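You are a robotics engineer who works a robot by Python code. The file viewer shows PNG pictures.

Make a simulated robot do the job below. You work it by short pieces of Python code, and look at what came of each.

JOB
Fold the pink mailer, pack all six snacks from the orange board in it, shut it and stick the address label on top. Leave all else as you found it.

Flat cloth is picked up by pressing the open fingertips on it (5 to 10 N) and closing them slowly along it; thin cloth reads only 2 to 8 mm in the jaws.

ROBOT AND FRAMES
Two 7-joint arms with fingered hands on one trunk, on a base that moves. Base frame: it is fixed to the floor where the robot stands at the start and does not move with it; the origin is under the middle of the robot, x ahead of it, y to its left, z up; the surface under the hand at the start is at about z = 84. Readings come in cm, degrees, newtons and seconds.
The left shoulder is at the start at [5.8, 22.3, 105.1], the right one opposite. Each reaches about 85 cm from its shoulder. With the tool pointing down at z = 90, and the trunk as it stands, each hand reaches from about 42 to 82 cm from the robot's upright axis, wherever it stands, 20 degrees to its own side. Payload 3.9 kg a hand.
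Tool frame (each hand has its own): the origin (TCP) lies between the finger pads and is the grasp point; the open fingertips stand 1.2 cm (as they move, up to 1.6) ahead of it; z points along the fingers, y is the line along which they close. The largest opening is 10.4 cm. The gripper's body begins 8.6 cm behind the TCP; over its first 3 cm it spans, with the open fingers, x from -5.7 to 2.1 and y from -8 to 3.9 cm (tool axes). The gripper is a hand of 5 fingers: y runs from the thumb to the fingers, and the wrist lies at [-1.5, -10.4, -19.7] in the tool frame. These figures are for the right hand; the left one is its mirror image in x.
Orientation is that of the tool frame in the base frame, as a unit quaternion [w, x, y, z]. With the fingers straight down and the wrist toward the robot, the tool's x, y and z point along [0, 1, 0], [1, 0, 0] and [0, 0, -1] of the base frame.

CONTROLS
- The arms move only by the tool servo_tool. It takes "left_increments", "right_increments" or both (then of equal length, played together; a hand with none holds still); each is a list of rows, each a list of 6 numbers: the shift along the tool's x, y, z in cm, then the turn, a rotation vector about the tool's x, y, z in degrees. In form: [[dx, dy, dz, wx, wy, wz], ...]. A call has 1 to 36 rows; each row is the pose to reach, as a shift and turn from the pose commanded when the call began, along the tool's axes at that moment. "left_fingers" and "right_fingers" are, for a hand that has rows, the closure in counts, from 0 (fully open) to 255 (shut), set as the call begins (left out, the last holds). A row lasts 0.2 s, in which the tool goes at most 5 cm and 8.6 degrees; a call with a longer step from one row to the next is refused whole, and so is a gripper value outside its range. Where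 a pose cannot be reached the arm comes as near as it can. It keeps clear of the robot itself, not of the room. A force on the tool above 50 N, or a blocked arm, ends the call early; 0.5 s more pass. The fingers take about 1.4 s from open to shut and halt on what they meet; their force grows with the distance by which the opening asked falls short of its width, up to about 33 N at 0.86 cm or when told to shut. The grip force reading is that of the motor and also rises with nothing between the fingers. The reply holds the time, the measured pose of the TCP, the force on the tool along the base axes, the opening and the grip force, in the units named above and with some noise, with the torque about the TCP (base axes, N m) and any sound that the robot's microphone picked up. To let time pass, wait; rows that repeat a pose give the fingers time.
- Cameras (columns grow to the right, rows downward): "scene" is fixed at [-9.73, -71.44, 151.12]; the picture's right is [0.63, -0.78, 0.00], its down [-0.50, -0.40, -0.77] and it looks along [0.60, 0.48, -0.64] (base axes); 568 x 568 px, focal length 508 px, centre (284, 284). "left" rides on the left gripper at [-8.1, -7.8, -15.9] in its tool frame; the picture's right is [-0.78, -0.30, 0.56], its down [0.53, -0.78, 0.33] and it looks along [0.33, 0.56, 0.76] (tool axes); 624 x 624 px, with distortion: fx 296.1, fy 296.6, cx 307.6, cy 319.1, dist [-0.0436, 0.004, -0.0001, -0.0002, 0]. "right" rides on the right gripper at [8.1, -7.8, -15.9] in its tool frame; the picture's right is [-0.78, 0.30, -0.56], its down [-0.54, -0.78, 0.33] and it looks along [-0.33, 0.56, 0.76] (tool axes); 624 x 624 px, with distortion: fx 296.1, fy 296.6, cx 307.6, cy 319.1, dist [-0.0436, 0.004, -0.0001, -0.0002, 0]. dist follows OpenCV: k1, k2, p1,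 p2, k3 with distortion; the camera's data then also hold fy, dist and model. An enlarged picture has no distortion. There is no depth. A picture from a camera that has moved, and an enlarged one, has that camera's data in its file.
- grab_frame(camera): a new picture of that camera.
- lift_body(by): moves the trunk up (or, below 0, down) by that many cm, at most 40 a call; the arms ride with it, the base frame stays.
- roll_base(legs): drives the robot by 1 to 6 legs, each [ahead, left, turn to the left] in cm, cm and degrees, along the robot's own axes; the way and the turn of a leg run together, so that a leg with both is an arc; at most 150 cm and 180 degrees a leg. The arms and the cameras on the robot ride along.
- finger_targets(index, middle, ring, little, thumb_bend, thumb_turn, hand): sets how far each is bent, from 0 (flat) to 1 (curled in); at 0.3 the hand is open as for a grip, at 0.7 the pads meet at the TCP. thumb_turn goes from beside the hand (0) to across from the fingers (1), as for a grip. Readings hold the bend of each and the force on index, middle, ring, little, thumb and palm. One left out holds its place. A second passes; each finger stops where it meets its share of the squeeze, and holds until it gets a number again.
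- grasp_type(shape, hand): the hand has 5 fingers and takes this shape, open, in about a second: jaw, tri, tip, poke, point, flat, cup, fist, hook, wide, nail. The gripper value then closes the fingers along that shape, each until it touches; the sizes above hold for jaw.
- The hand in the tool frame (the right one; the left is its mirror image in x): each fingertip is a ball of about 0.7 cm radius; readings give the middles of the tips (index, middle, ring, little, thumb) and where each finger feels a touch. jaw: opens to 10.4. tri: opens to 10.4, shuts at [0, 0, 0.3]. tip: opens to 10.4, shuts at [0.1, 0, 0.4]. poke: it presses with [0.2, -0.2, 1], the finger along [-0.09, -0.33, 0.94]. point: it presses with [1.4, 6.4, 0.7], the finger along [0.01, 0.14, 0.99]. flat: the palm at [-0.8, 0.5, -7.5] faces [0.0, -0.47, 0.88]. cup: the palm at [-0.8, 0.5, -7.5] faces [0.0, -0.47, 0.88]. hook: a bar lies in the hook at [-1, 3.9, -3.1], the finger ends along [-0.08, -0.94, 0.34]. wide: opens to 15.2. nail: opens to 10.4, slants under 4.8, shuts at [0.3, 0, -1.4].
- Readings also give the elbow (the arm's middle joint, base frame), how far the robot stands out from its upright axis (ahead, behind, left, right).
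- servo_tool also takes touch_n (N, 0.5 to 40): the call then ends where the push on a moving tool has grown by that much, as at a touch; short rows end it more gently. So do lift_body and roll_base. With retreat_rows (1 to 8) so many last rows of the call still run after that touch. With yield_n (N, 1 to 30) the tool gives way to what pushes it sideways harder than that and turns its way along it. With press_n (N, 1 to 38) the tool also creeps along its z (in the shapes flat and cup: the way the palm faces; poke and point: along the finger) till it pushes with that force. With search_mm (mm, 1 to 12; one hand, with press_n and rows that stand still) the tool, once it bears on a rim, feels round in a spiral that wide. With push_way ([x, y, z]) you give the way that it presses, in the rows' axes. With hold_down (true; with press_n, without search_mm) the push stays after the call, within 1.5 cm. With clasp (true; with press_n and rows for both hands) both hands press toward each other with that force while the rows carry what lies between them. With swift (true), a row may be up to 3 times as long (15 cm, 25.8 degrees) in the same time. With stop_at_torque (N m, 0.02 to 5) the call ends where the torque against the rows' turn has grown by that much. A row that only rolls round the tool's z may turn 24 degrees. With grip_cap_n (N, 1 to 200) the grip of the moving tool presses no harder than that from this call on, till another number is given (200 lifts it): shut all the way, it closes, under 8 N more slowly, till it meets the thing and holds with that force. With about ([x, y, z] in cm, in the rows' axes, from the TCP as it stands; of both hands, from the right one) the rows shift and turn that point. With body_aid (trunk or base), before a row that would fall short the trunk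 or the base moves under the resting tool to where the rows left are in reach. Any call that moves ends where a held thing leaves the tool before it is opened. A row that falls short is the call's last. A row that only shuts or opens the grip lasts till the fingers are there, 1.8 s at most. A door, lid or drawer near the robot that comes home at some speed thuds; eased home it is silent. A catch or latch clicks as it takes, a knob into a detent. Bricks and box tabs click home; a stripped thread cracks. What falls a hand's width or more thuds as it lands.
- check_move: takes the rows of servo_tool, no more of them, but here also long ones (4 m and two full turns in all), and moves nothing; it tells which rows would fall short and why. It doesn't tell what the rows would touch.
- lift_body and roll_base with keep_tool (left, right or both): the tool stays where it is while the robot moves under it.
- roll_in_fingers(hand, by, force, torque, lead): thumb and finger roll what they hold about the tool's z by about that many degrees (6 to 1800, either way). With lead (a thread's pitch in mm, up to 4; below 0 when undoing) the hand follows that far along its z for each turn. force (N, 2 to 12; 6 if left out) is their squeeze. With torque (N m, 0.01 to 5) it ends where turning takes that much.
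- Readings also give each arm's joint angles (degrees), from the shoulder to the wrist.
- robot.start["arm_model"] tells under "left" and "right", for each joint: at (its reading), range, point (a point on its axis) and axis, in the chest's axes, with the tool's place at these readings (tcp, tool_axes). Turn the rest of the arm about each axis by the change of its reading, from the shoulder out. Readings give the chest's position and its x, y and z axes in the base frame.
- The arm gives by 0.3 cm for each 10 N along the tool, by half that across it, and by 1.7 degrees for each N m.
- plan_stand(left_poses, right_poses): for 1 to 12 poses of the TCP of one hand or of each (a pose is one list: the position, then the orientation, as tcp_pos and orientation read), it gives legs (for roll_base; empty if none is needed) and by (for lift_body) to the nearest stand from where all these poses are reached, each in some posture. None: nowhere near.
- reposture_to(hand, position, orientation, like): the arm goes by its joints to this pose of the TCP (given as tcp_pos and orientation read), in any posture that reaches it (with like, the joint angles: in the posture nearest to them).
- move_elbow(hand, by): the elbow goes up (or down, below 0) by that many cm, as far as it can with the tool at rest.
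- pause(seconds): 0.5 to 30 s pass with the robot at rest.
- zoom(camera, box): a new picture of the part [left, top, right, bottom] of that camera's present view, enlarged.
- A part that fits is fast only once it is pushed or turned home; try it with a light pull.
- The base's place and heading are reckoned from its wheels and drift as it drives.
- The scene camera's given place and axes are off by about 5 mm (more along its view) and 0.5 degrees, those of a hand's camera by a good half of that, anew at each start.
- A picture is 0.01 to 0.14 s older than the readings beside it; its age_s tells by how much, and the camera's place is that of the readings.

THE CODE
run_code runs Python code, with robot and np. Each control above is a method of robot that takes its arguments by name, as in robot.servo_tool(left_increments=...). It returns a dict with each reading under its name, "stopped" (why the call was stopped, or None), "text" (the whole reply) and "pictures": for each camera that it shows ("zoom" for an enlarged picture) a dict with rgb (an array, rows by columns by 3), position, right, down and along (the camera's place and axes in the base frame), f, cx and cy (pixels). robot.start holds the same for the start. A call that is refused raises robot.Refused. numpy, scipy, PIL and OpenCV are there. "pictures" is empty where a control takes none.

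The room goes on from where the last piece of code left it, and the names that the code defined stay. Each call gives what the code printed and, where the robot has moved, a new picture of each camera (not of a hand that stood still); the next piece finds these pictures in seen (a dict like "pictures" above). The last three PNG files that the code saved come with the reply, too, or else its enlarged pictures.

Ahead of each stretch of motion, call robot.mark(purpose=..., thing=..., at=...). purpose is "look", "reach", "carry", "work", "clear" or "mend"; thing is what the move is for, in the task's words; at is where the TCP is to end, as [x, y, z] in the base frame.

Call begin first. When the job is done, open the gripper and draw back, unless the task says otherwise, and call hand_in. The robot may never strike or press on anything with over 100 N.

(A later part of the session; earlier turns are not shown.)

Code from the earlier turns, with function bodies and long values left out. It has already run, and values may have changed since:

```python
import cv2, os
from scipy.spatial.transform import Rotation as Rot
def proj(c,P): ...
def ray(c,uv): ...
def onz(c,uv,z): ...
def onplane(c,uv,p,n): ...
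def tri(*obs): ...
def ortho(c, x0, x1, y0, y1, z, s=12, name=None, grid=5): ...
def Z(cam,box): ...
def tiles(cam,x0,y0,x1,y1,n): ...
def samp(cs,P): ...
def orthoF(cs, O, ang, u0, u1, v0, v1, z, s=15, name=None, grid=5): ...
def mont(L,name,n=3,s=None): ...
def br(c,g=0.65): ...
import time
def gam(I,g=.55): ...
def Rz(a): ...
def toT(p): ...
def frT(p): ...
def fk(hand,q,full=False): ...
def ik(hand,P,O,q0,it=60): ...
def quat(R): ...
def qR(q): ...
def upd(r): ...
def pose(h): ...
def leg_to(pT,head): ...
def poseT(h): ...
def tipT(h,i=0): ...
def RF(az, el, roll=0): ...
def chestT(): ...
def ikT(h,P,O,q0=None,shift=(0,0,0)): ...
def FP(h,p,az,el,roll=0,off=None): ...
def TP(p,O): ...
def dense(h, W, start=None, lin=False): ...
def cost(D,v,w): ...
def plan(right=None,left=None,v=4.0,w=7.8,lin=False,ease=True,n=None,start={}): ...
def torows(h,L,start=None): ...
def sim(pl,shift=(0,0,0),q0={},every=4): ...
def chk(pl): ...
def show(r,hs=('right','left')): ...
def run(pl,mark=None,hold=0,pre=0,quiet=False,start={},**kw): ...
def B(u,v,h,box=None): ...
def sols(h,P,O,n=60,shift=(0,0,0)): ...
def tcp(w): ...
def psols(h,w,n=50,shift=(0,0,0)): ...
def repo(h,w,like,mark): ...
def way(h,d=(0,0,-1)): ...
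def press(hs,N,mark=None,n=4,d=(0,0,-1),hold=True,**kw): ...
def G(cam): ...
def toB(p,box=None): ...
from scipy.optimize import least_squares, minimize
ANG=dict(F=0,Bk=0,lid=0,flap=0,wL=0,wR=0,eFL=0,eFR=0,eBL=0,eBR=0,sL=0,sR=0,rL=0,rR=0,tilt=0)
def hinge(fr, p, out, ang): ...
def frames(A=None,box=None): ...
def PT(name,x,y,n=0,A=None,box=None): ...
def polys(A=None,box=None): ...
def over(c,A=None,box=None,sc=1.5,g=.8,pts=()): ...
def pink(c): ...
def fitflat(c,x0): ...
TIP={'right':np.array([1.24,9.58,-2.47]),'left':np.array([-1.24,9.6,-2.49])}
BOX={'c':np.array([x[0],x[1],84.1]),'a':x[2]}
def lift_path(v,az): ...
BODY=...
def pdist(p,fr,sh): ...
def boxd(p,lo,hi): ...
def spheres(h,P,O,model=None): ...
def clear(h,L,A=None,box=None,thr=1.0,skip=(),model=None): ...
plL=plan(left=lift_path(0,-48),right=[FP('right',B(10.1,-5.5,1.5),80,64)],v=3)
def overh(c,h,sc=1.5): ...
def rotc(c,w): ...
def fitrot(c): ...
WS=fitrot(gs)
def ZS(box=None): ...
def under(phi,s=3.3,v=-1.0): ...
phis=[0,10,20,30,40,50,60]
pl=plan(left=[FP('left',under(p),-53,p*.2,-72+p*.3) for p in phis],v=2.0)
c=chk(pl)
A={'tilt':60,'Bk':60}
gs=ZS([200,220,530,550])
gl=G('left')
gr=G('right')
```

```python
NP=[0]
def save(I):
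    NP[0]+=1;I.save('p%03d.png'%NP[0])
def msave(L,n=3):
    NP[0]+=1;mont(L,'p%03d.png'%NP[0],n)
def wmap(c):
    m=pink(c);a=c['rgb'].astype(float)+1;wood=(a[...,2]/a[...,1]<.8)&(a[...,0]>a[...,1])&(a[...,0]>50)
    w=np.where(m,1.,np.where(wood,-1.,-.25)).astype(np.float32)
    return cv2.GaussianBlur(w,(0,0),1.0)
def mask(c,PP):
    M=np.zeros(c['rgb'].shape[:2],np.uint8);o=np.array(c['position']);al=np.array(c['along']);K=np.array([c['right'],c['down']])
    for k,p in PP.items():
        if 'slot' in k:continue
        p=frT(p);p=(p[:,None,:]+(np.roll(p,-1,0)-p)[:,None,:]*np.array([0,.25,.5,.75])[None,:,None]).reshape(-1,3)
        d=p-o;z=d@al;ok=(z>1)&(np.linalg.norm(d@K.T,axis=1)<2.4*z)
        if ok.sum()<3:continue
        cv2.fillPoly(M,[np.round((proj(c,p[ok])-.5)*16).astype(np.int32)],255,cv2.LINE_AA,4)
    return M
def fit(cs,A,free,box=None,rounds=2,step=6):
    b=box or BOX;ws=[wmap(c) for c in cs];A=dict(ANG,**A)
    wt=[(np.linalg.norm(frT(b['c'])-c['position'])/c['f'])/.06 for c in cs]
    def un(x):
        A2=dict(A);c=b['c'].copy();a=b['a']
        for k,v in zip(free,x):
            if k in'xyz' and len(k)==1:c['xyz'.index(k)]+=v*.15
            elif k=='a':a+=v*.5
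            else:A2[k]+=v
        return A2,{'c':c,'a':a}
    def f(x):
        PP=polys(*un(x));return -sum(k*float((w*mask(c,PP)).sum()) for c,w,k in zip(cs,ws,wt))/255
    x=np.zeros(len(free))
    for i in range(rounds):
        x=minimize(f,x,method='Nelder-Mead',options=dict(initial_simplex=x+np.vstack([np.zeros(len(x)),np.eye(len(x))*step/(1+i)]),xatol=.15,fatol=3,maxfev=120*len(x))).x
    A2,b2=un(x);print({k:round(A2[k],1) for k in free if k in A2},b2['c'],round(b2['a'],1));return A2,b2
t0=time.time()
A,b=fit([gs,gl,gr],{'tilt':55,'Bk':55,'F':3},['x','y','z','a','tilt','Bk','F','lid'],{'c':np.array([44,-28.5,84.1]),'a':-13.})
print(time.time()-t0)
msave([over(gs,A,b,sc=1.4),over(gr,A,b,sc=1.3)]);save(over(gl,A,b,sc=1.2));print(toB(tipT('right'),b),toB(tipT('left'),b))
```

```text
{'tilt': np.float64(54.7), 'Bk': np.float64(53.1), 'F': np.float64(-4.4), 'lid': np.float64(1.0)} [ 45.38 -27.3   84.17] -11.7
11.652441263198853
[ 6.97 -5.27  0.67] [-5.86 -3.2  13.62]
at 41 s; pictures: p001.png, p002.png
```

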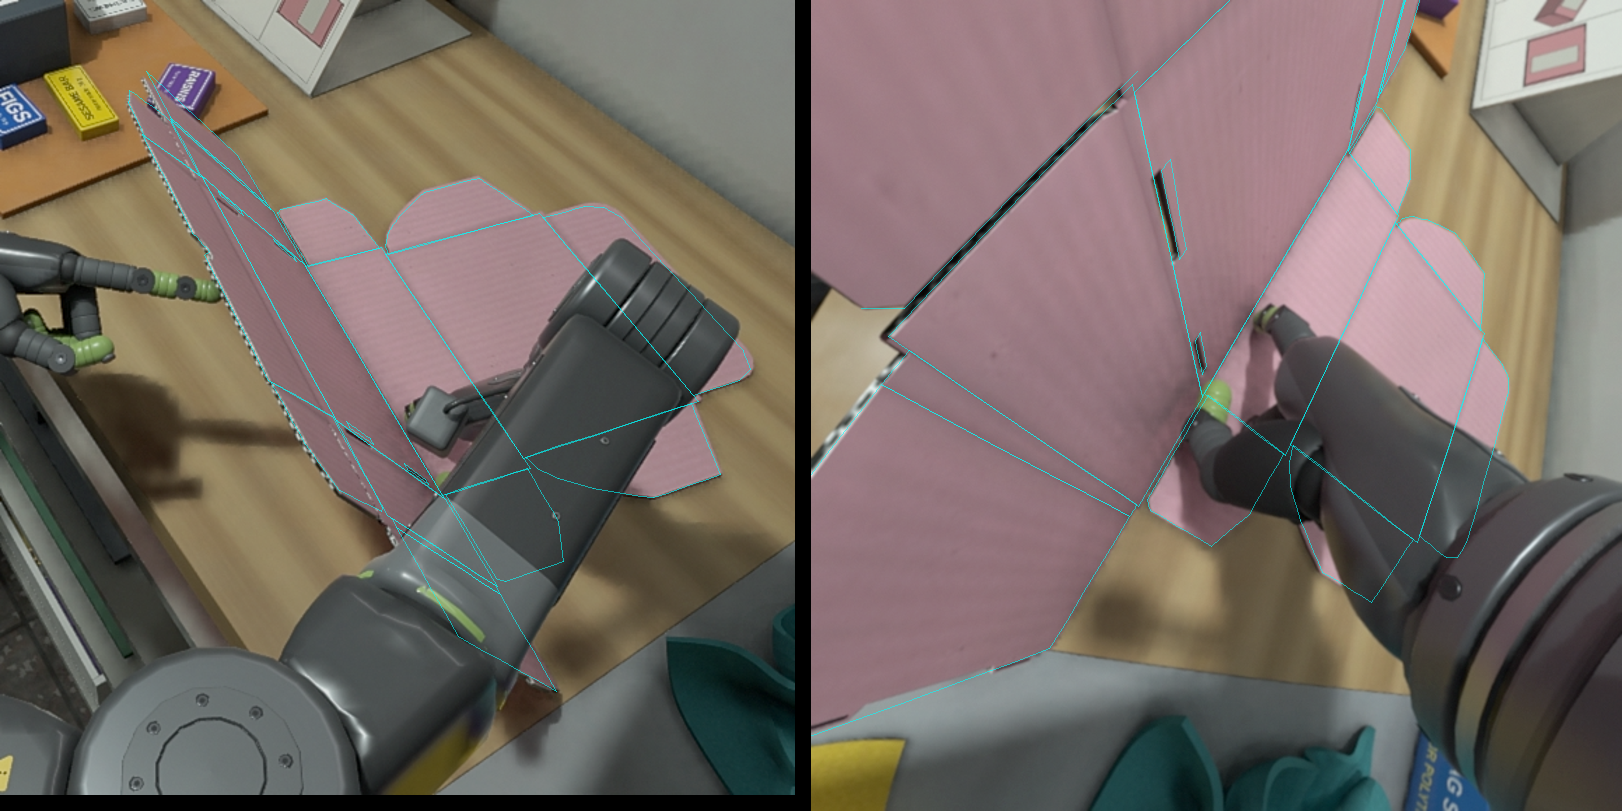

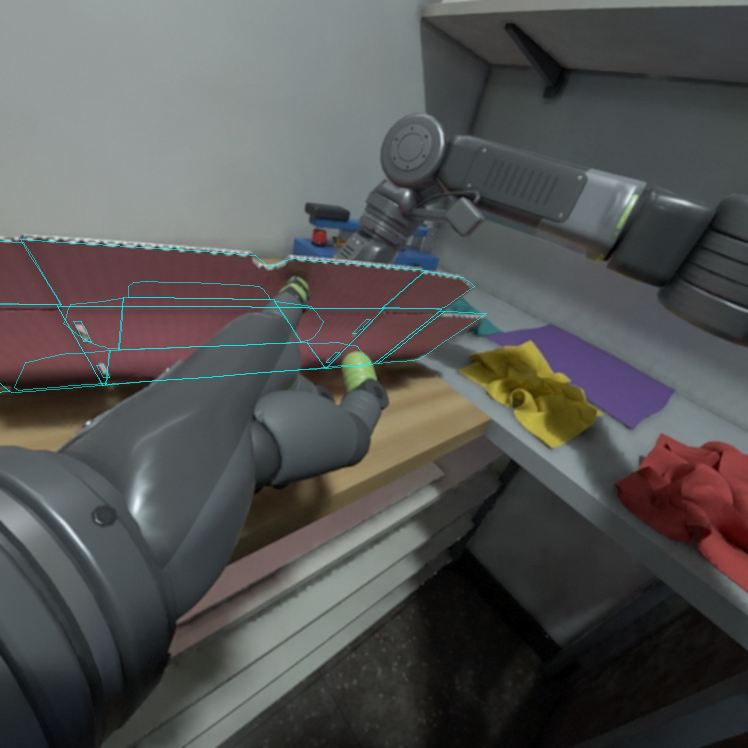

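```python
BOX=b;AN=A
r=upd(robot.pause(seconds=0.6));show(r);print(r['left_fingertips'][0],r['right_fingertips'][0],r['left_moment'],r['right_moment'],r['left_grip_force'],r['right_grip_force'])
```

```text
t 41.4 stopped: None []
right tcpT [ 51.27 -44.11  85.35] indexT [ 51.26 -34.19  84.82] F_T [ 2.62 -2.38  6.7 ] ff [7.2, 0.0, 0.1, 0.0, 0.0, 0.0] gap 4.99 
   q [104.3, 42.4, -94.0, 61.4, 110.5, -80.8, -61.4] elbowT [ 22.47 -56.54 106.83]
left tcpT [ 30.57 -27.88  93.89] indexT [ 39.08 -29.51  99.78] F_T [-0.32  0.31 -0.6 ] ff [1.3, 0.0, 0.1, 0.1, 0.0, 0.0] gap 5.27 
   q [87.2, 27.6, -86.1, 127.7, 20.3, -44.4, 119.5] elbowT [26.3  22.35 98.77]
  | left_mean force: [-1.06, 0.61, -0.87]
  | left_touch: [[-2.78, 10.61, -2.92], -, -, -, -]
  | right_mean force: [3.58, -1.89, 8.97]
  | right_touch: [[1.92, 9.71, -1.96], -, -, -, -]
[-2.32, 9.84, -2.76] [1.87, 9.46, -2.38] [0.04, 0.01, 0.02] [0.64, -0.25, -0.31] 0.4 4.1
at 41 s; pictures: scene, left
```

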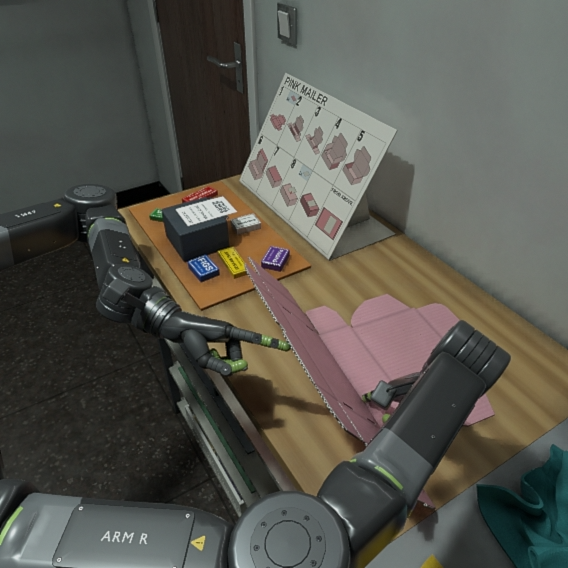

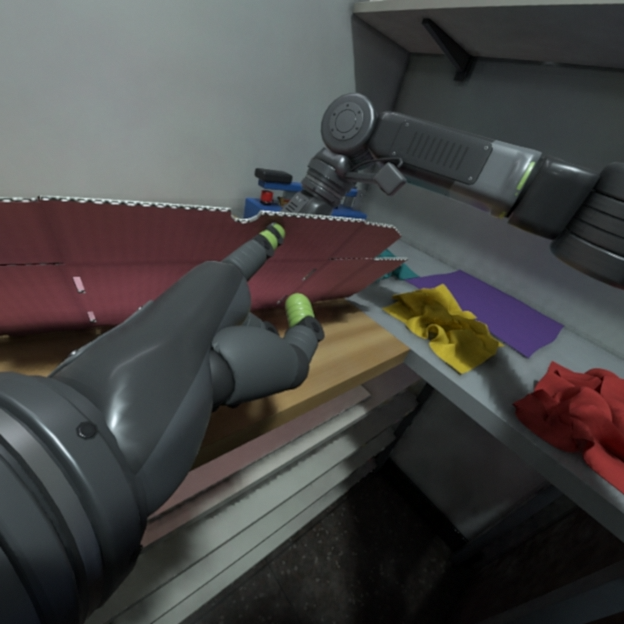

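```python
P,O=poseT('left');p=P+O@TIP['left']
pl=plan(left=[FP('left',p+[-4,0,-.5],-53,14,-50),FP('left',p+[-6.5,-1,2.5],-50,22,-40)],v=2.5)
c=chk(pl)
if 'every row' in c['text']:
    r=run(pl,('clear','pink mailer'))
    r=upd(robot.grasp_type(shape='poke',hand='left'));show(r);print(r['left_fingertips'],r['left_bend'],r['right_fingertips'][0])
    gs=ZS([200,220,530,550]);gl=G('left');gr=G('right')
    A,b=fit([gs,gl,gr],{'tilt':38,'Bk':38},['x','y','a','tilt','Bk','F'])
    msave([over(gs,A,b,sc=1.4),over(gr,A,b,sc=1.3)])
```

```text
5 rows: every row is in reach
t 43.1 stopped: None []
left tcpT [ 24.57 -27.44  96.37] indexT [ 32.8  -30.13 101.29] F_T [-1.08  0.37  0.7 ] ff [0.1, 0.0, 0.0, 0.0, 0.0, 0.1] gap 5.08 
   q [103.0, 19.9, -85.2, 136.1, 38.1, -65.4, 116.0] elbowT [ 28.19  18.43 106.61]
  | right_touch: [[0.41, 10.36, -2.84], -, -, -, -]
  | left joints allow a turn about the tool's z of: [360.0, -80.0]
t 45.1 stopped: None []
right tcpT [ 51.13 -43.85  85.09] indexT [ 50.95 -33.57  84.71] F_T [3.66 0.73 9.6 ] ff [9.7, 0.0, 0.0, 0.1, 0.0, 0.1] gap 5.12 
   q [104.1, 42.4, -93.9, 61.8, 110.3, -80.7, -61.4] elbowT [ 22.48 -56.68 106.63]
left tcpT [ 24.59 -27.43  96.4 ] indexT [ 25.12 -28.17  96.31] F_T [-0.67  0.72  0.8 ] ff [0.1, 0.1, 0.0, 0.0, 0.1, 0.0] gap 0.0 
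   q [103.0, 19.9, -85.2, 136.1, 38.0, -65.5, 116.1] elbowT [ 28.19  18.43 106.61]
  | right_touch: [[2.05, 9.76, -2.15], -, -, -, -]
[[-0.22, 0.72, 0.52], [0.97, -0.39, -4.28], [2.6, -0.77, -5.01], [3.81, -0.68, -5.62], [-1.11, 0.1, -3.93]] [0.66, 0.91, 0.92, 0.92, 1.0, 0.94] [2.05, 9.73, -2.64]
{'tilt': np.float64(-1.1), 'Bk': np.float64(17.1), 'F': np.float64(5.9)} [ 46.89 -27.    84.17] -10.3
at 45 s; pictures: scene, left, p003.png
```

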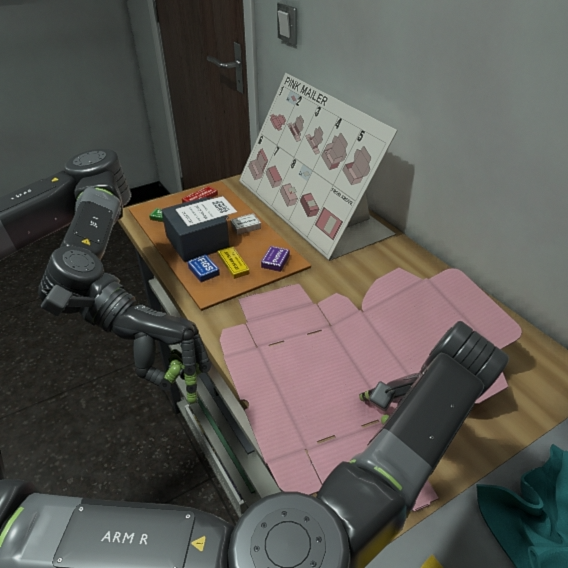

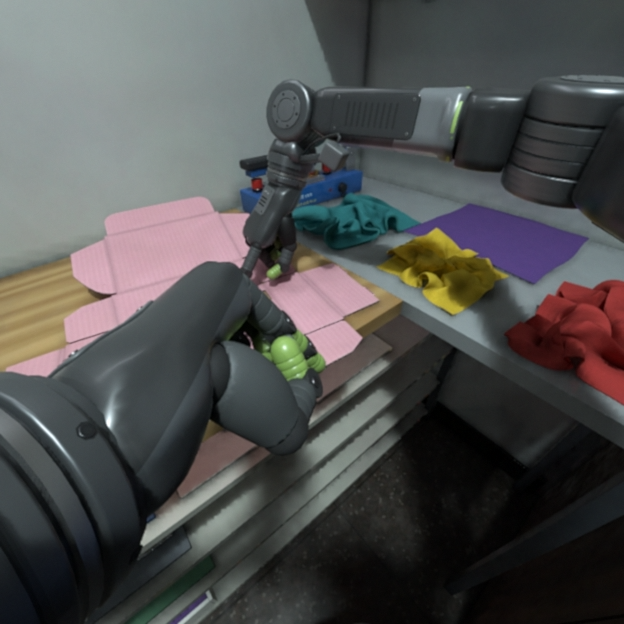

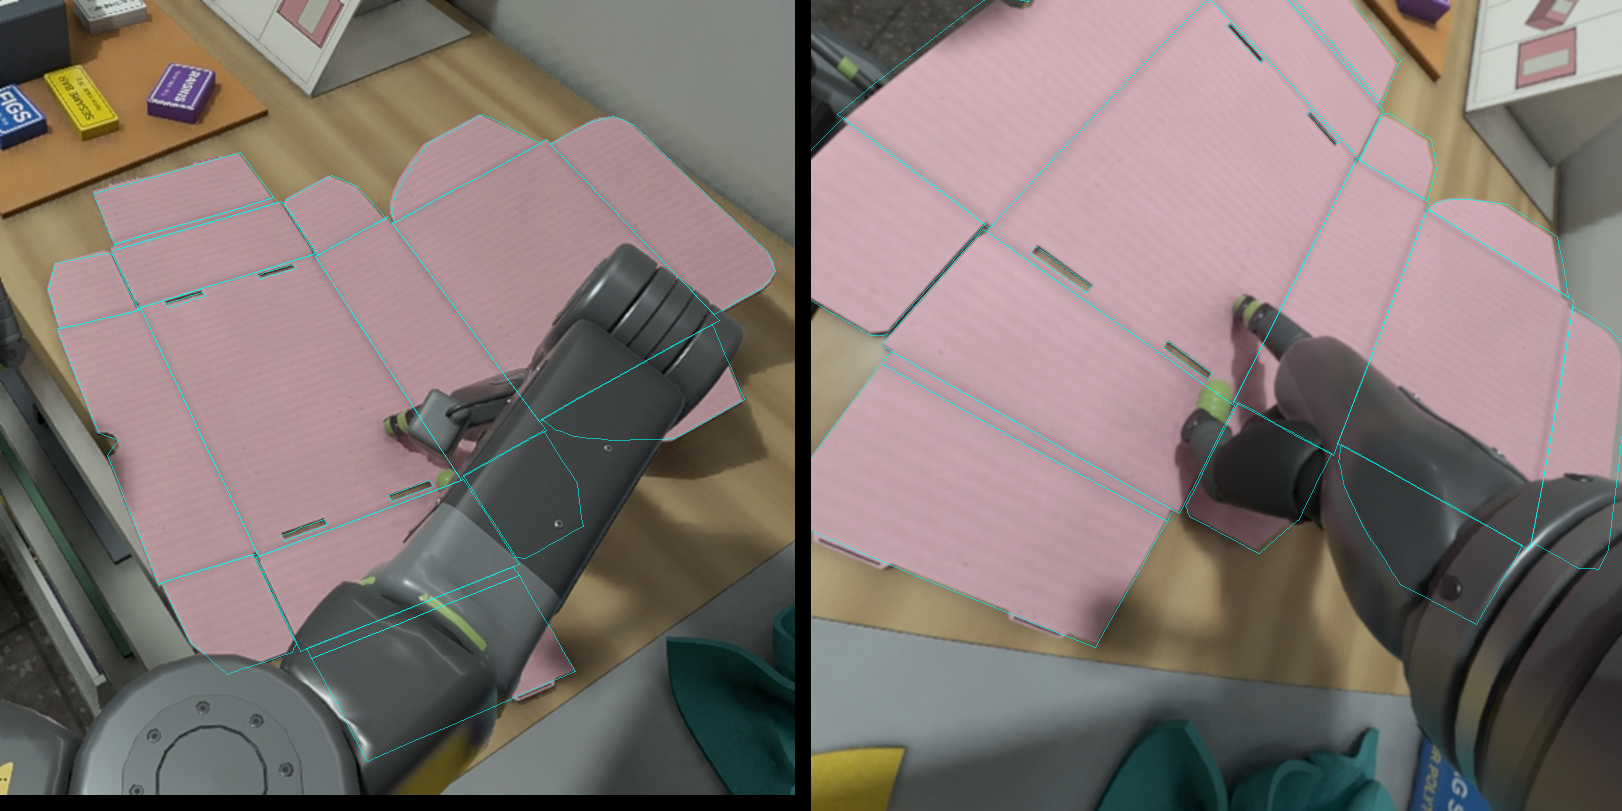

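```python
P,O=poseT('right')
pl=plan(right=[FP('right',P+O@TIP['right']+[0,0,2.5],80,64),FP('right',P+O@TIP['right']+[-2,2,5.5],66,55)],v=3)
r=run(pl,('mend','pink mailer'),quiet=True)
r=upd(robot.grasp_type(shape='poke',hand='right'));show(r);print(r['left_fingertips'],r['right_fingertips'])
gs=ZS([200,220,530,550]);gl=G('left');gr=G('right')
AN,BOX=fit([gs,gl,gr],{'Bk':19},['x','y','a','Bk','F','lid'],b)
msave([over(gs,AN,sc=1.4),over(gr,AN,sc=1.3)])
msave([br(ZS([90,270,230,410])),br(Z('left',[200,120,400,320]))])
```

```text
t 49.0 stopped: None []
right tcpT [ 46.91 -41.88  88.87] indexT [ 46.81 -41.44  88.27] F_T [-0.19  0.25  0.4 ] ff [0.0, 0.0, 0.1, 0.0, 0.0, 0.2] gap 0.0 
   q [107.6, 53.0, -92.6, 81.5, 109.7, -74.3, -39.4] elbowT [ 18.11 -60.82 108.27]
left tcpT [ 24.68 -27.41  96.46] indexT [ 24.61 -27.8   96.41] F_T [ 0.76  0.26 -0.9 ] ff [0.0, 0.0, 0.1, 0.0, 0.1, 0.0] gap 0.0 
   q [102.6, 20.0, -85.5, 136.1, 37.7, -65.2, 116.1] elbowT [ 28.13  18.15 106.98]
[[-0.26, 0.07, 0.29], [0.88, -0.34, -4.66], [2.45, -0.69, -5.62], [3.79, -0.82, -6.25], [-0.57, -0.32, -4.13]] [[0.27, 0.47, 0.51], [-0.94, -0.36, -4.49], [-2.43, -0.71, -4.94], [-3.79, -0.91, -5.66], [1.04, 0.1, -3.95]]
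{'Bk': np.float64(17.9), 'F': np.float64(2.5), 'lid': np.float64(0.7)} [ 47.56 -27.88  84.17] -9.4
at 49 s; pictures: scene, right, p004.png, p005.png
```

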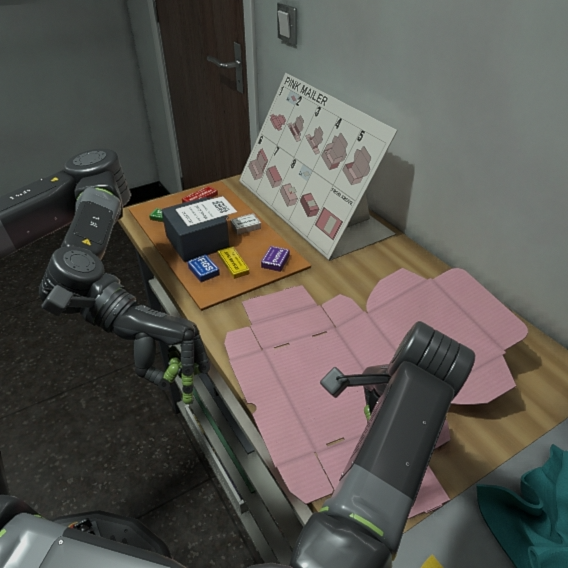

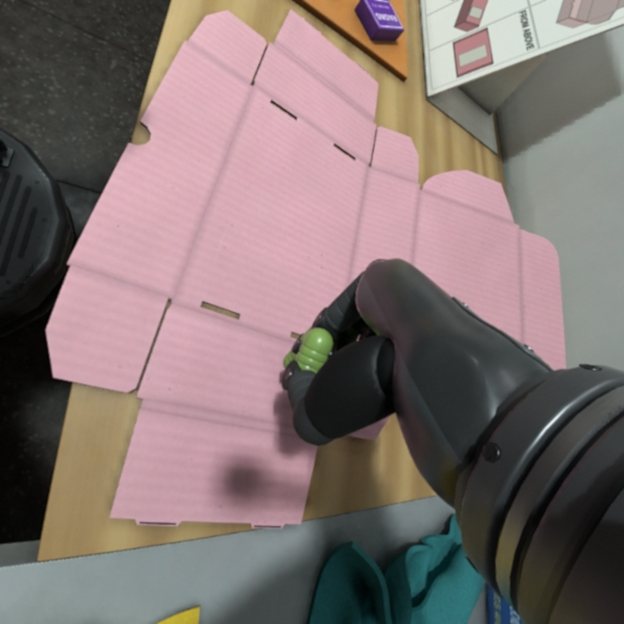

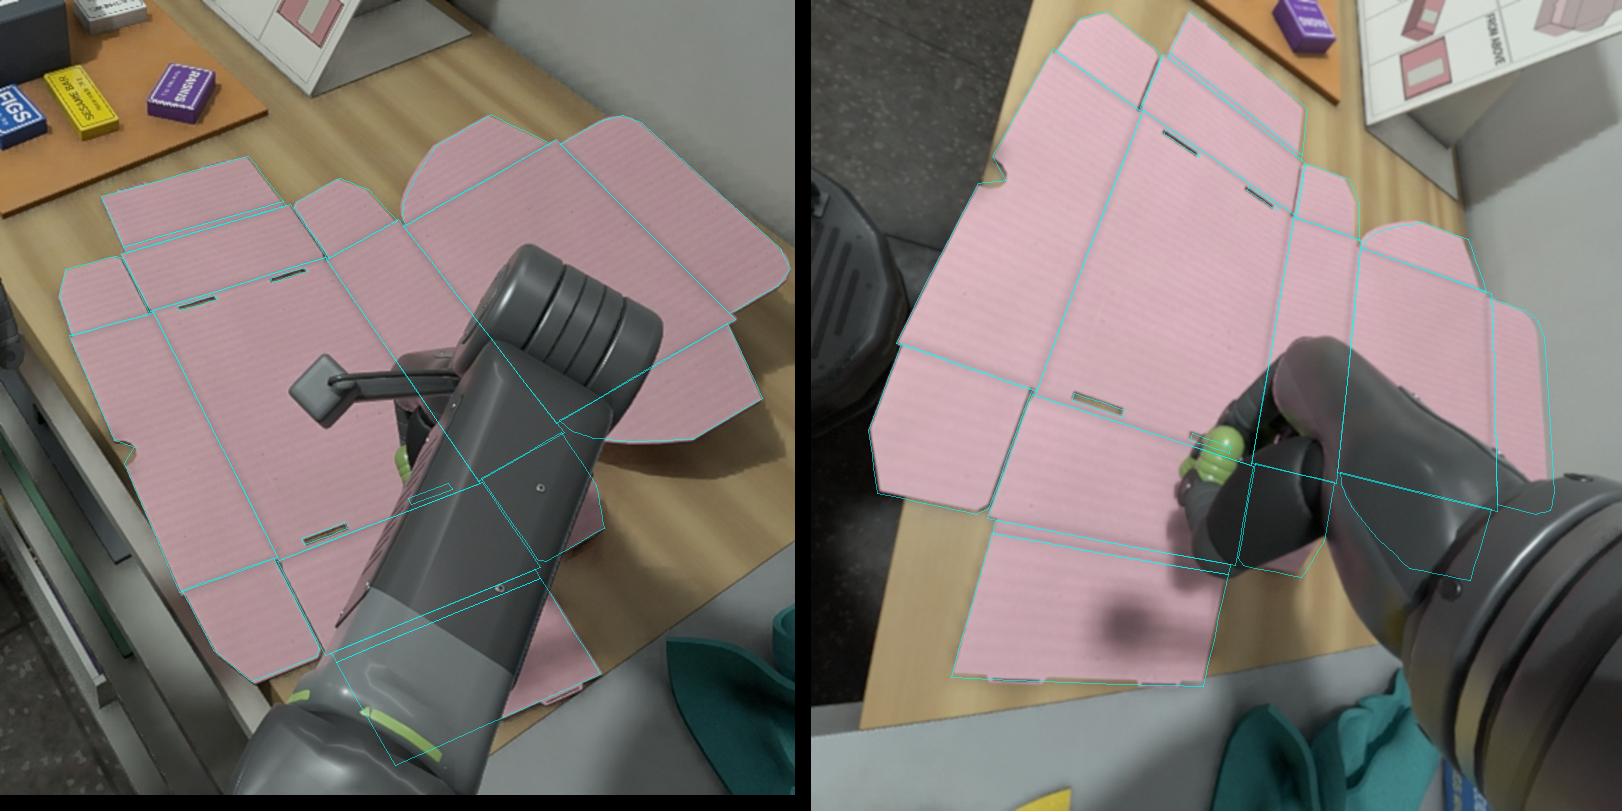

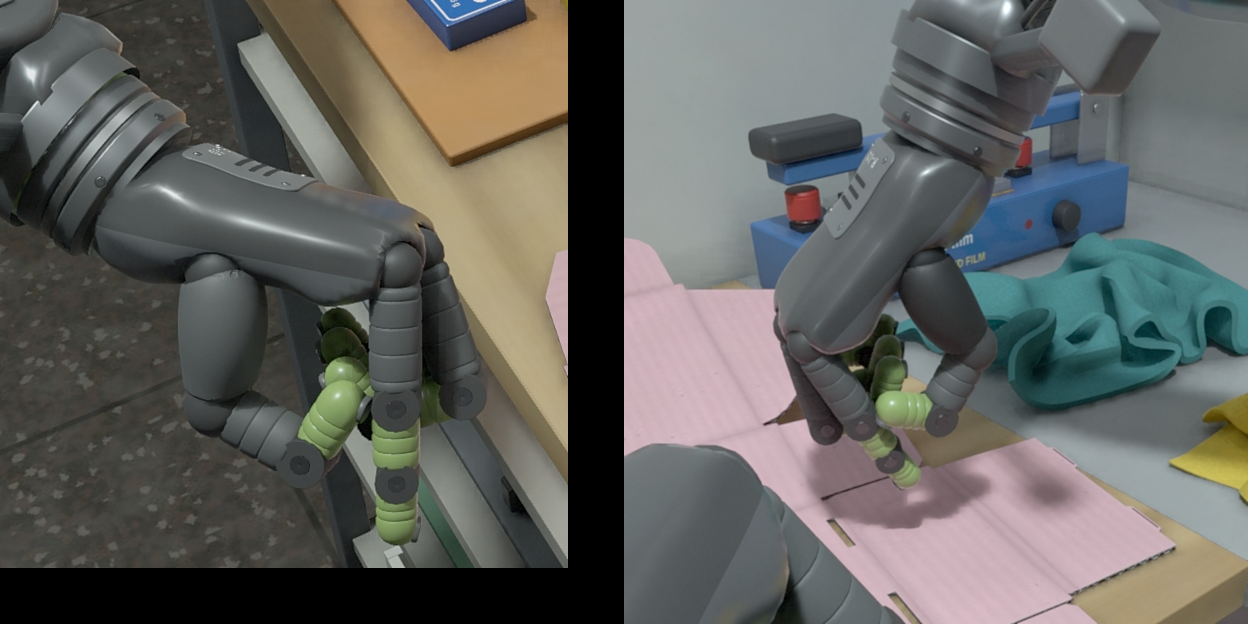

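```python
HPOKE=BODY+[('tip',(.26,.03,.34),.7),('dip',(.35,.65,-1.4),.85),('pip',(.5,1.55,-3.9),.95),('prox',(.6,2.4,-6),.9),('mcp',(.7,3.2,-8.3),1.1),
 ('thumb',(.57,-.3,-4.1),.8),('thumb',(.7,-2.5,-2.8),1.05),('thumb',(.8,-3.5,-4.2),1.05),('thumb',(.9,-4.4,-5.6),1.2),('thumb',(.9,-3.6,-8),1.6),('thumb',(.8,-2.8,-10),1.6)]
for x in(-1.1,-2.8,-4.6): HPOKE+=[('knuck',(x,3.1,-3.7),.95),('knuck',(x,.9,-2.7),.85),('knuck',(x,3,-8.3),1.1),('knuck',(x,3,-6),.9)]
HM={'right':HPOKE,'left':HPOKE}
TIP={'right':np.array([.26,.05,.32]),'left':np.array([-.26,.05,.32])}
BOX['c'][2]=84.15
def RP(h,az,lean=0,side=0):
    # poke finger upright; lean>0: its tip points ahead (along az); side>0: its tip points to the left of az
    O=RF(az,45);f=O@np.array([-.07 if h=='right' else .07,-.34,.94]);f/=np.linalg.norm(f)
    t=Rz(az)@np.array([np.tan(np.radians(lean)),np.tan(np.radians(side)),-1]);t/=np.linalg.norm(t)
    ax=np.cross(f,t);return Rot.from_rotvec(ax/np.linalg.norm(ax)*np.arccos(f@t)).as_matrix()@O
def PK(h,p,az,lean=0,side=0): return (np.array(p,float),RP(h,az,lean,side),TIP[h])
pl=plan(right=[PK('right',B(1.5,-8.5,4),40),PK('right',B(2,-7.5,1.4),35)],left=[PK('left',B(-4,6,7.5),-42,12),PK('left',B(2,7.5,1.4),-38)],v=3)
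c=chk(pl);clear('right',pl['right'],AN);clear('left',pl['left'],AN);sim(pl,every=20)
if 'every row' in c['text']:
    r=run(pl,('reach','pink mailer'))
    print(way('left'),way('right'))
    robot.mark(purpose='work',thing='pink mailer',at=[float(x) for x in pose('right')[0]-[0,0,.7]])
    r=upd(robot.servo_tool(left_increments=[[0]*6]*6,right_increments=[[0]*6]*6,press_n=6,hold_down=True));show(r);print(r['left_fingertips'][0],r['right_fingertips'][0])
```

```text
12 rows: every row is in reach
right clear<1: {'tip/floor': (0.6, 11), 'tip/table': (0.8, 11)}
left clear<1: {'tip/floor': (0.6, 11), 'tip/table': (0.8, 11)}
right 0 [107.  54. -92.  83. 111. -72. -39.] err 0.0 elbow [ 18. -61. 108.] wrist [ 45. -49. 110.]
right 11 [ 99.  67. -97. 106.  85. -26.   7.] err 0.0 elbow [ 12. -65. 105.] wrist [ 36. -48. 101.]
left 0 [104.  22. -87. 135.  37. -63. 112.] err 0.0 elbow [ 28.  19. 108.] wrist [ 18. -10. 108.]
left 11 [ 110.   20. -112.   94.   44.  -30.   73.] err 0.0 elbow [ 28.  18. 110.] wrist [ 39.  -8. 101.]
t 51.9 stopped: None []
right tcpT [ 48.27 -35.92  85.7 ] indexT [ 48.28 -35.72  85.5 ] F_T [0.19 0.38 0.  ] ff [0.0, 0.1, 0.0, 0.0, 0.1, 0.1] gap 0.0 
   q [98.3, 66.6, -96.1, 105.8, 85.7, -26.2, 7.2] elbowT [ 11.86 -65.25 104.51]
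left tcpT [ 50.7  -20.67  85.68] indexT [ 50.66 -20.99  85.45] F_T [-0.51 -0.07 -0.5 ] ff [0.1, 0.0, 0.0, 0.0, 0.1, 0.0] gap 0.0 
   q [109.9, 20.2, -111.4, 94.1, 44.0, -30.0, 72.4] elbowT [ 27.77  18.34 110.05]
  | left joints allow a turn about the tool's z of: [30.0, -160.0]
  | right joints allow a turn about the tool's z of: [0.0, 0.0]
[0.0669, -0.3376, 0.9389] [-0.0791, -0.3374, 0.938]
t 53.5 stopped: None []
right tcpT [ 48.36 -35.83  85.16] indexT [ 48.37 -35.63  84.96] F_T [-1.26 -0.33  5.5 ] ff [7.0, 0.1, 0.0, 0.1, 0.0, 0.0] gap 0.0 
   q [97.4, 66.3, -96.2, 105.5, 84.1, -25.0, 8.1] elbowT [ 11.88 -64.9  103.88]
left tcpT [ 50.77 -20.49  85.22] indexT [ 50.72 -20.81  84.99] F_T [-0.58  0.75  7.1 ] ff [7.0, 0.0, 0.1, 0.1, 0.0, 0.0] gap 0.0 
   q [108.6, 20.3, -111.0, 93.7, 42.4, -29.9, 72.7] elbowT [ 27.93  18.71 109.15]
  | left_mean force: [-0.18, 0.14, 3.44]
  | left_touch: [[-0.45, 0.28, 1.1], -, -, -, -]
  | right_mean force: [-0.25, -0.07, 3.36]
  | right_touch: [[0.3, 0.34, 1.03], -, -, -, -]
  | left joints allow a turn about the tool's z of: [120.0, -160.0]
  | right joints allow a turn about the tool's z of: [0.0, 0.0]
[-0.26, 0.07, 0.29] [0.14, 0.04, 0.24]
at 53 s; pictures: scene, right, left
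```

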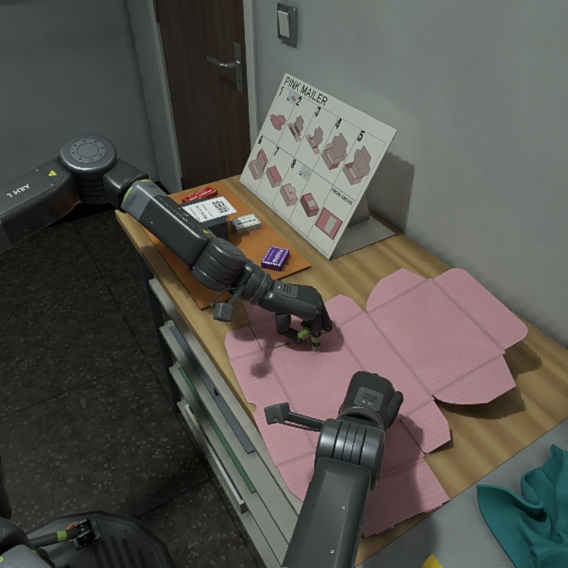

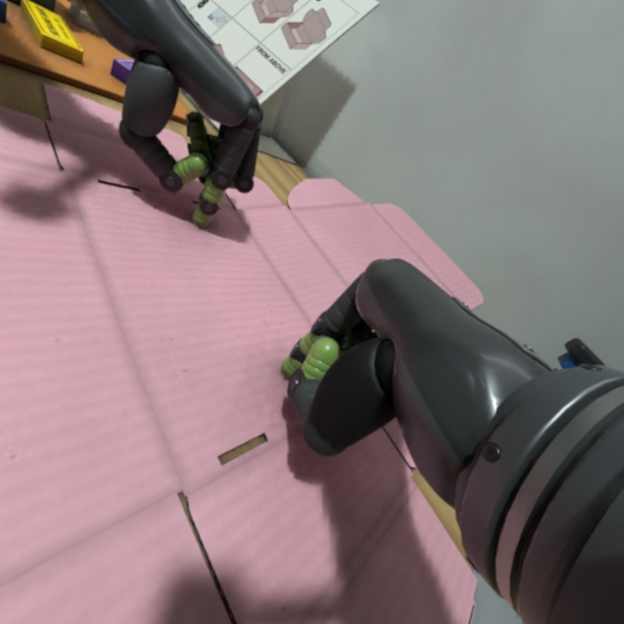

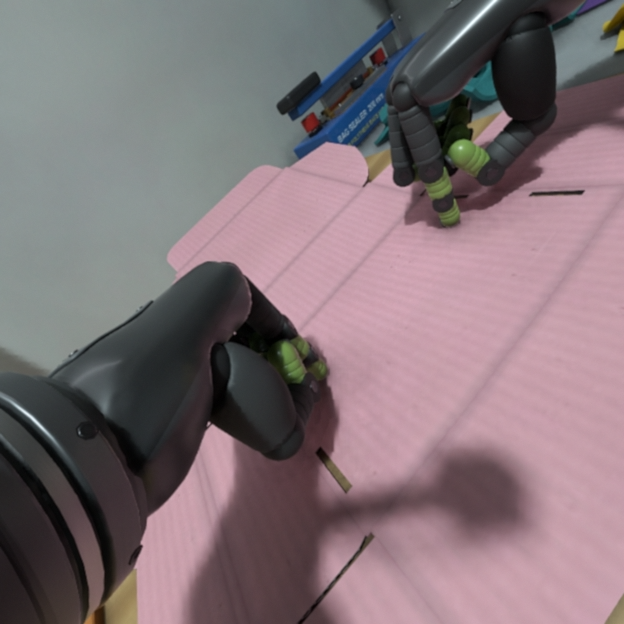

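```python
br_,bl_=toB(tipT('right')),toB(tipT('left'));print(br_,bl_)
BOX1={'c':np.array([38.9,-27.5,84.15]),'a':0.0}
pl=plan(right=[PK('right',B(*br_,BOX1),40)],left=[PK('left',B(*bl_,BOX1),-33)],v=.8)
c=chk(pl)
if 'every row' in c['text']:
    r=run(pl,('work','pink mailer'),hold=3,press_n=4);print(r['left_fingertips'][0],r['right_fingertips'][0])
    gs=ZS([170,220,530,568]);gl=G('left');gr=G('right')
    AN,BOX=fit([gs,gl,gr],{'Bk':18},['x','y','a','Bk'],{'c':np.array([40.5,-27.6,84.15]),'a':-2.})
    msave([over(gs,AN,sc=1.4),over(gr,AN,sc=1.3)]);print(toB(tipT('right')),toB(tipT('left')))
```

```text
[ 2.06 -7.51  0.81] [1.97 7.5  0.84]
14 rows: every row is in reach
t 57.4 stopped: None []
right tcpT [ 41.08 -35.49  85.29] indexT [ 41.07 -35.26  85.01] F_T [ 0.48 -0.47  4.2 ] ff [3.6, 0.0, 0.0, 0.1, 0.1, 0.0] gap 0.0 
   q [96.1, 75.8, -95.2, 118.7, 84.5, -26.0, 5.4] elbowT [  7.14 -67.25 103.9 ]
left tcpT [ 40.91 -19.7   85.2 ] indexT [ 40.83 -19.87  84.85] F_T [ 0.64 -0.31  4.6 ] ff [4.7, 0.0, 0.1, 0.0, 0.0, 0.0] gap 0.0 
   q [104.3, 25.2, -104.4, 117.2, 30.0, -54.4, 86.6] elbowT [ 27.16  20.9  106.94]
  | left_mean force: [1.3, -0.68, 4.21]
  | left_touch: [[-0.38, 0.11, 0.98], -, -, -, -]
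  | right_mean force: [1.27, -0.64, 4.47]
  | right_touch: [[0.3, 0.26, 1.09], -, -, -, -]
  | left joints allow a turn about the tool's z of: [170.0, -110.0]
  | right joints allow a turn about the tool's z of: [0.0, 0.0]
[-0.16, -0.1, 0.35] [0.16, 0.03, 0.32]
{'Bk': np.float64(17.6)} [ 47.07 -27.79  84.15] -9.6
[-4.67 -8.37  0.86] [-7.47  6.77  0.7 ]
at 57 s; pictures: scene, right, left, p006.png
```

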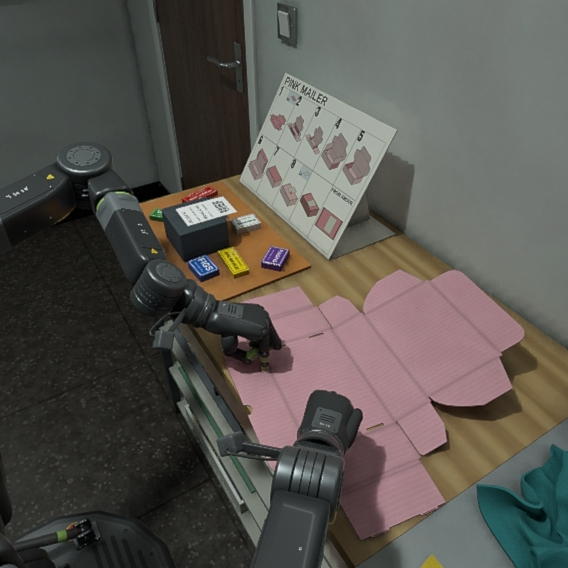

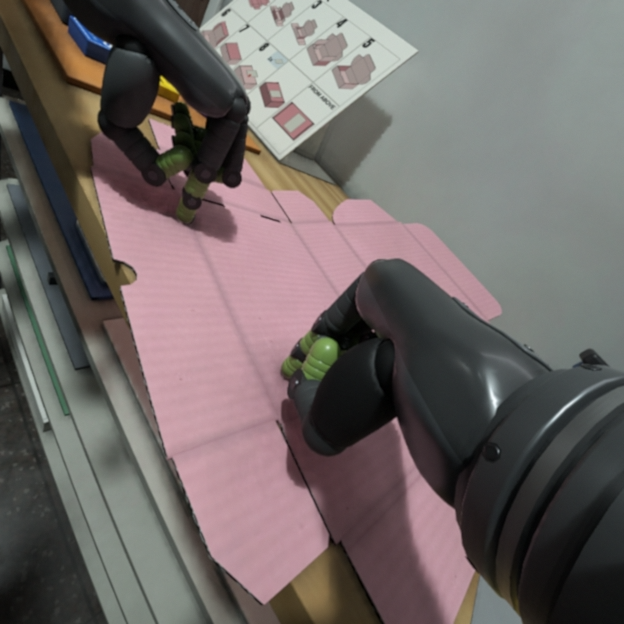

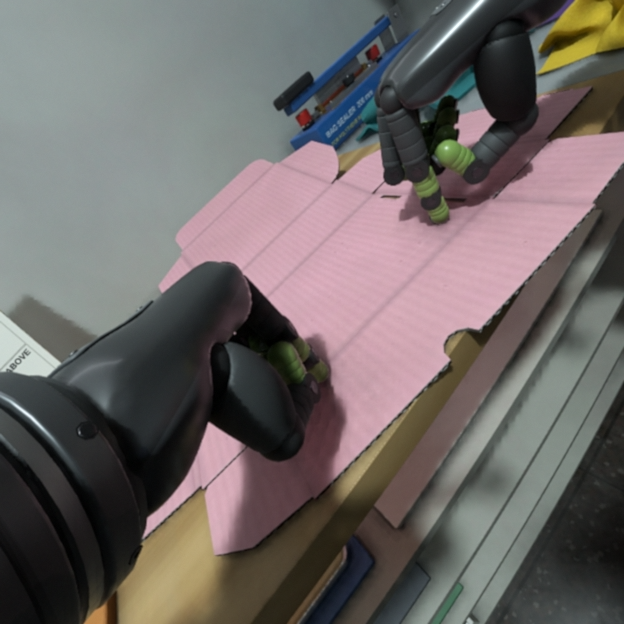

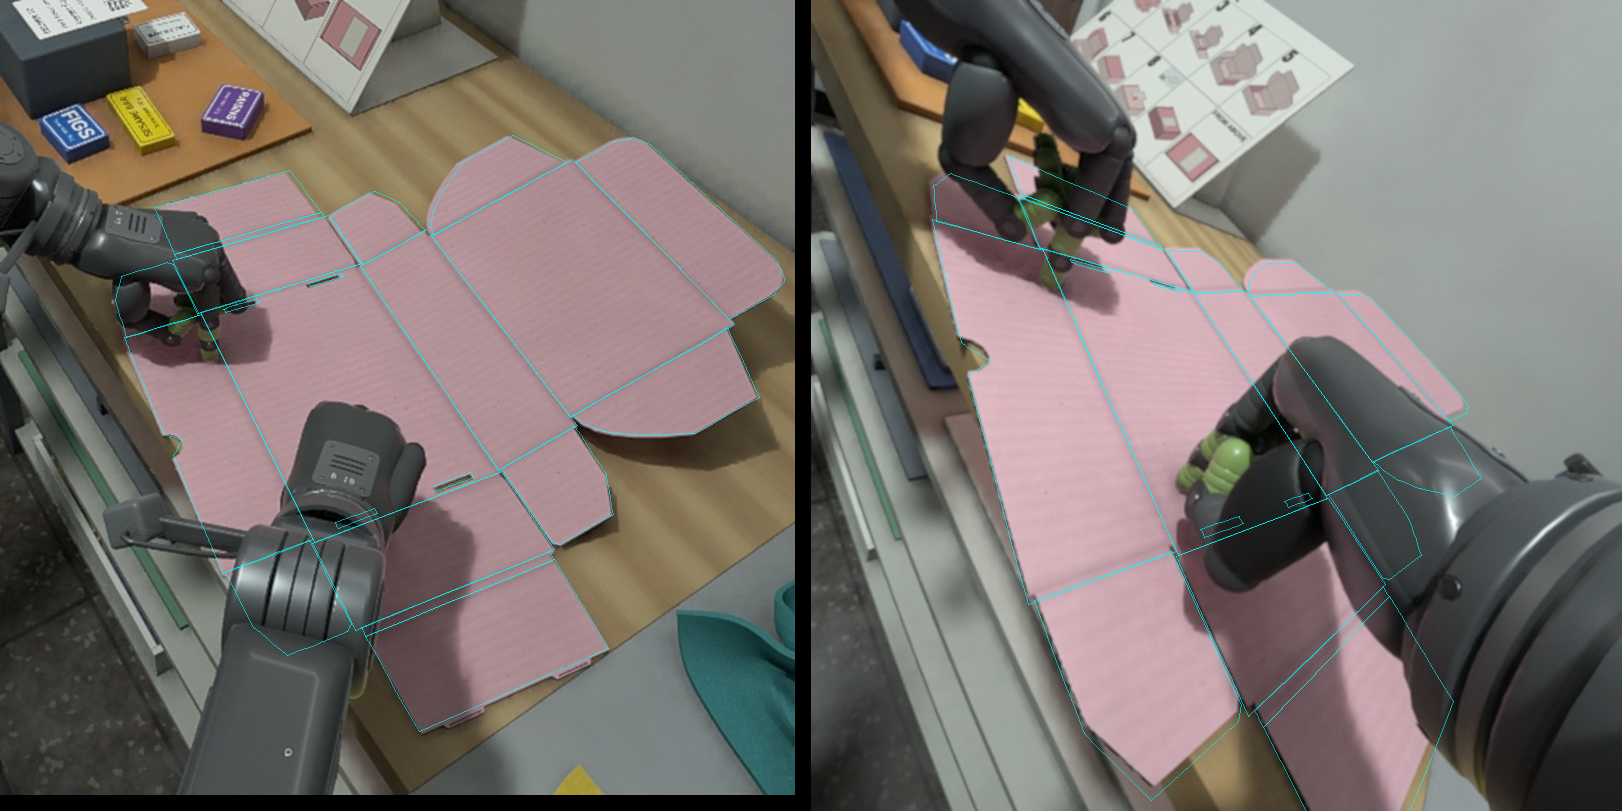

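```python
pl=plan(right=[PK('right',tipT('right')+[1.5,0,1.2],39,3),PK('right',B(3,-7.5,1.7),35,16),PK('right',B(3.4,-7.5,1.2),35,17)],
        left=[PK('left',tipT('left')+[1.5,0,1.2],-34,3),PK('left',B(3,7.5,1.7),-38,16),PK('left',B(3.4,7.5,1.2),-38,17)],v=3)
c=chk(pl);clear('right',pl['right'][1:],AN);clear('left',pl['left'][1:],AN)
def press2(N,n=4,hold=True,purpose='work'):
    w=(np.array(way('left'))+np.array(way('right')))/2;w[0]=0
    robot.mark(purpose=purpose,thing='pink mailer',at=[float(x) for x in pose('right')[0]-[0,0,.4]])
    r=upd(robot.servo_tool(left_increments=[[0]*6]*n,right_increments=[[0]*6]*n,press_n=N,push_way=[float(x) for x in w],hold_down=hold));show(r);print(r['left_fingertips'][0],r['right_fingertips'][0]);return w
if 'every row' in c['text']:
    r=run(pl,('mend','pink mailer'))
    w=press2(4,5,purpose='mend')
```

```text
6 rows: every row is in reach
right clear<1: {'tip/floor': (0.4, 4), 'tip/table': (0.6, 4)}
left clear<1: {'tip/floor': (0.4, 4), 'tip/table': (0.6, 4)}
t 59.8 stopped: None []
right tcpT [ 49.11 -36.04  85.12] indexT [ 49.07 -35.64  84.92] F_T [ 0.39 -0.82  0.9 ] ff [0.4, 0.0, 0.0, 0.0, 0.0, 0.1] gap 0.0 
   q [84.3, 70.2, -90.1, 106.1, 98.1, -4.3, -13.9] elbowT [  9.37 -66.03 101.74]
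left tcpT [ 51.61 -20.73  85.18] indexT [ 51.57 -21.04  85.  ] F_T [ 0.54 -0.03 -0.6 ] ff [0.2, 0.1, 0.1, 0.0, 0.0, 0.0] gap 0.0 
   q [91.0, 26.8, -97.2, 97.6, 6.4, -30.0, 85.1] elbowT [ 26.43  21.82 100.37]
  | right_touch: [[0.13, -0.23, 0.82], -, -, -, -]
  | left joints allow a turn about the tool's z of: [260.0, -160.0]
  | right joints allow a turn about the tool's z of: [0.0, 0.0]
t 61.2 stopped: None []
right tcpT [ 49.01 -35.91  84.98] indexT [ 49.08 -35.61  84.82] F_T [-0.94 -0.64  4.9 ] ff [4.4, 0.0, 0.0, 0.0, 0.0, 0.0] gap 0.0 
   q [83.2, 70.0, -89.3, 106.0, 98.8, -4.0, -15.1] elbowT [  9.34 -65.94 101.4 ]
left tcpT [ 51.52 -20.61  84.94] indexT [ 51.6  -20.96  84.82] F_T [-0.95  0.62  3.5 ] ff [3.9, 0.0, 0.0, 0.0, 0.0, 0.0] gap 0.0 
   q [90.4, 26.7, -97.0, 97.3, 5.8, -29.7, 85.1] elbowT [26.52 21.71 99.96]
  | left_mean force: [-0.18, 0.15, 2.57]
  | left_touch: [[-0.24, -0.07, 0.71], -, -, -, -]
  | right_mean force: [-0.55, -0.74, 2.86]
  | right_touch: [[0.24, -0.24, 0.68], -, -, -, -]
  | left joints allow a turn about the tool's z of: [260.0, -160.0]
  | right joints allow a turn about the tool's z of: [0.0, 0.0]
[-0.2, 0.16, 0.28] [0.19, 0.09, 0.28]
at 61 s; pictures: scene, right, left
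```

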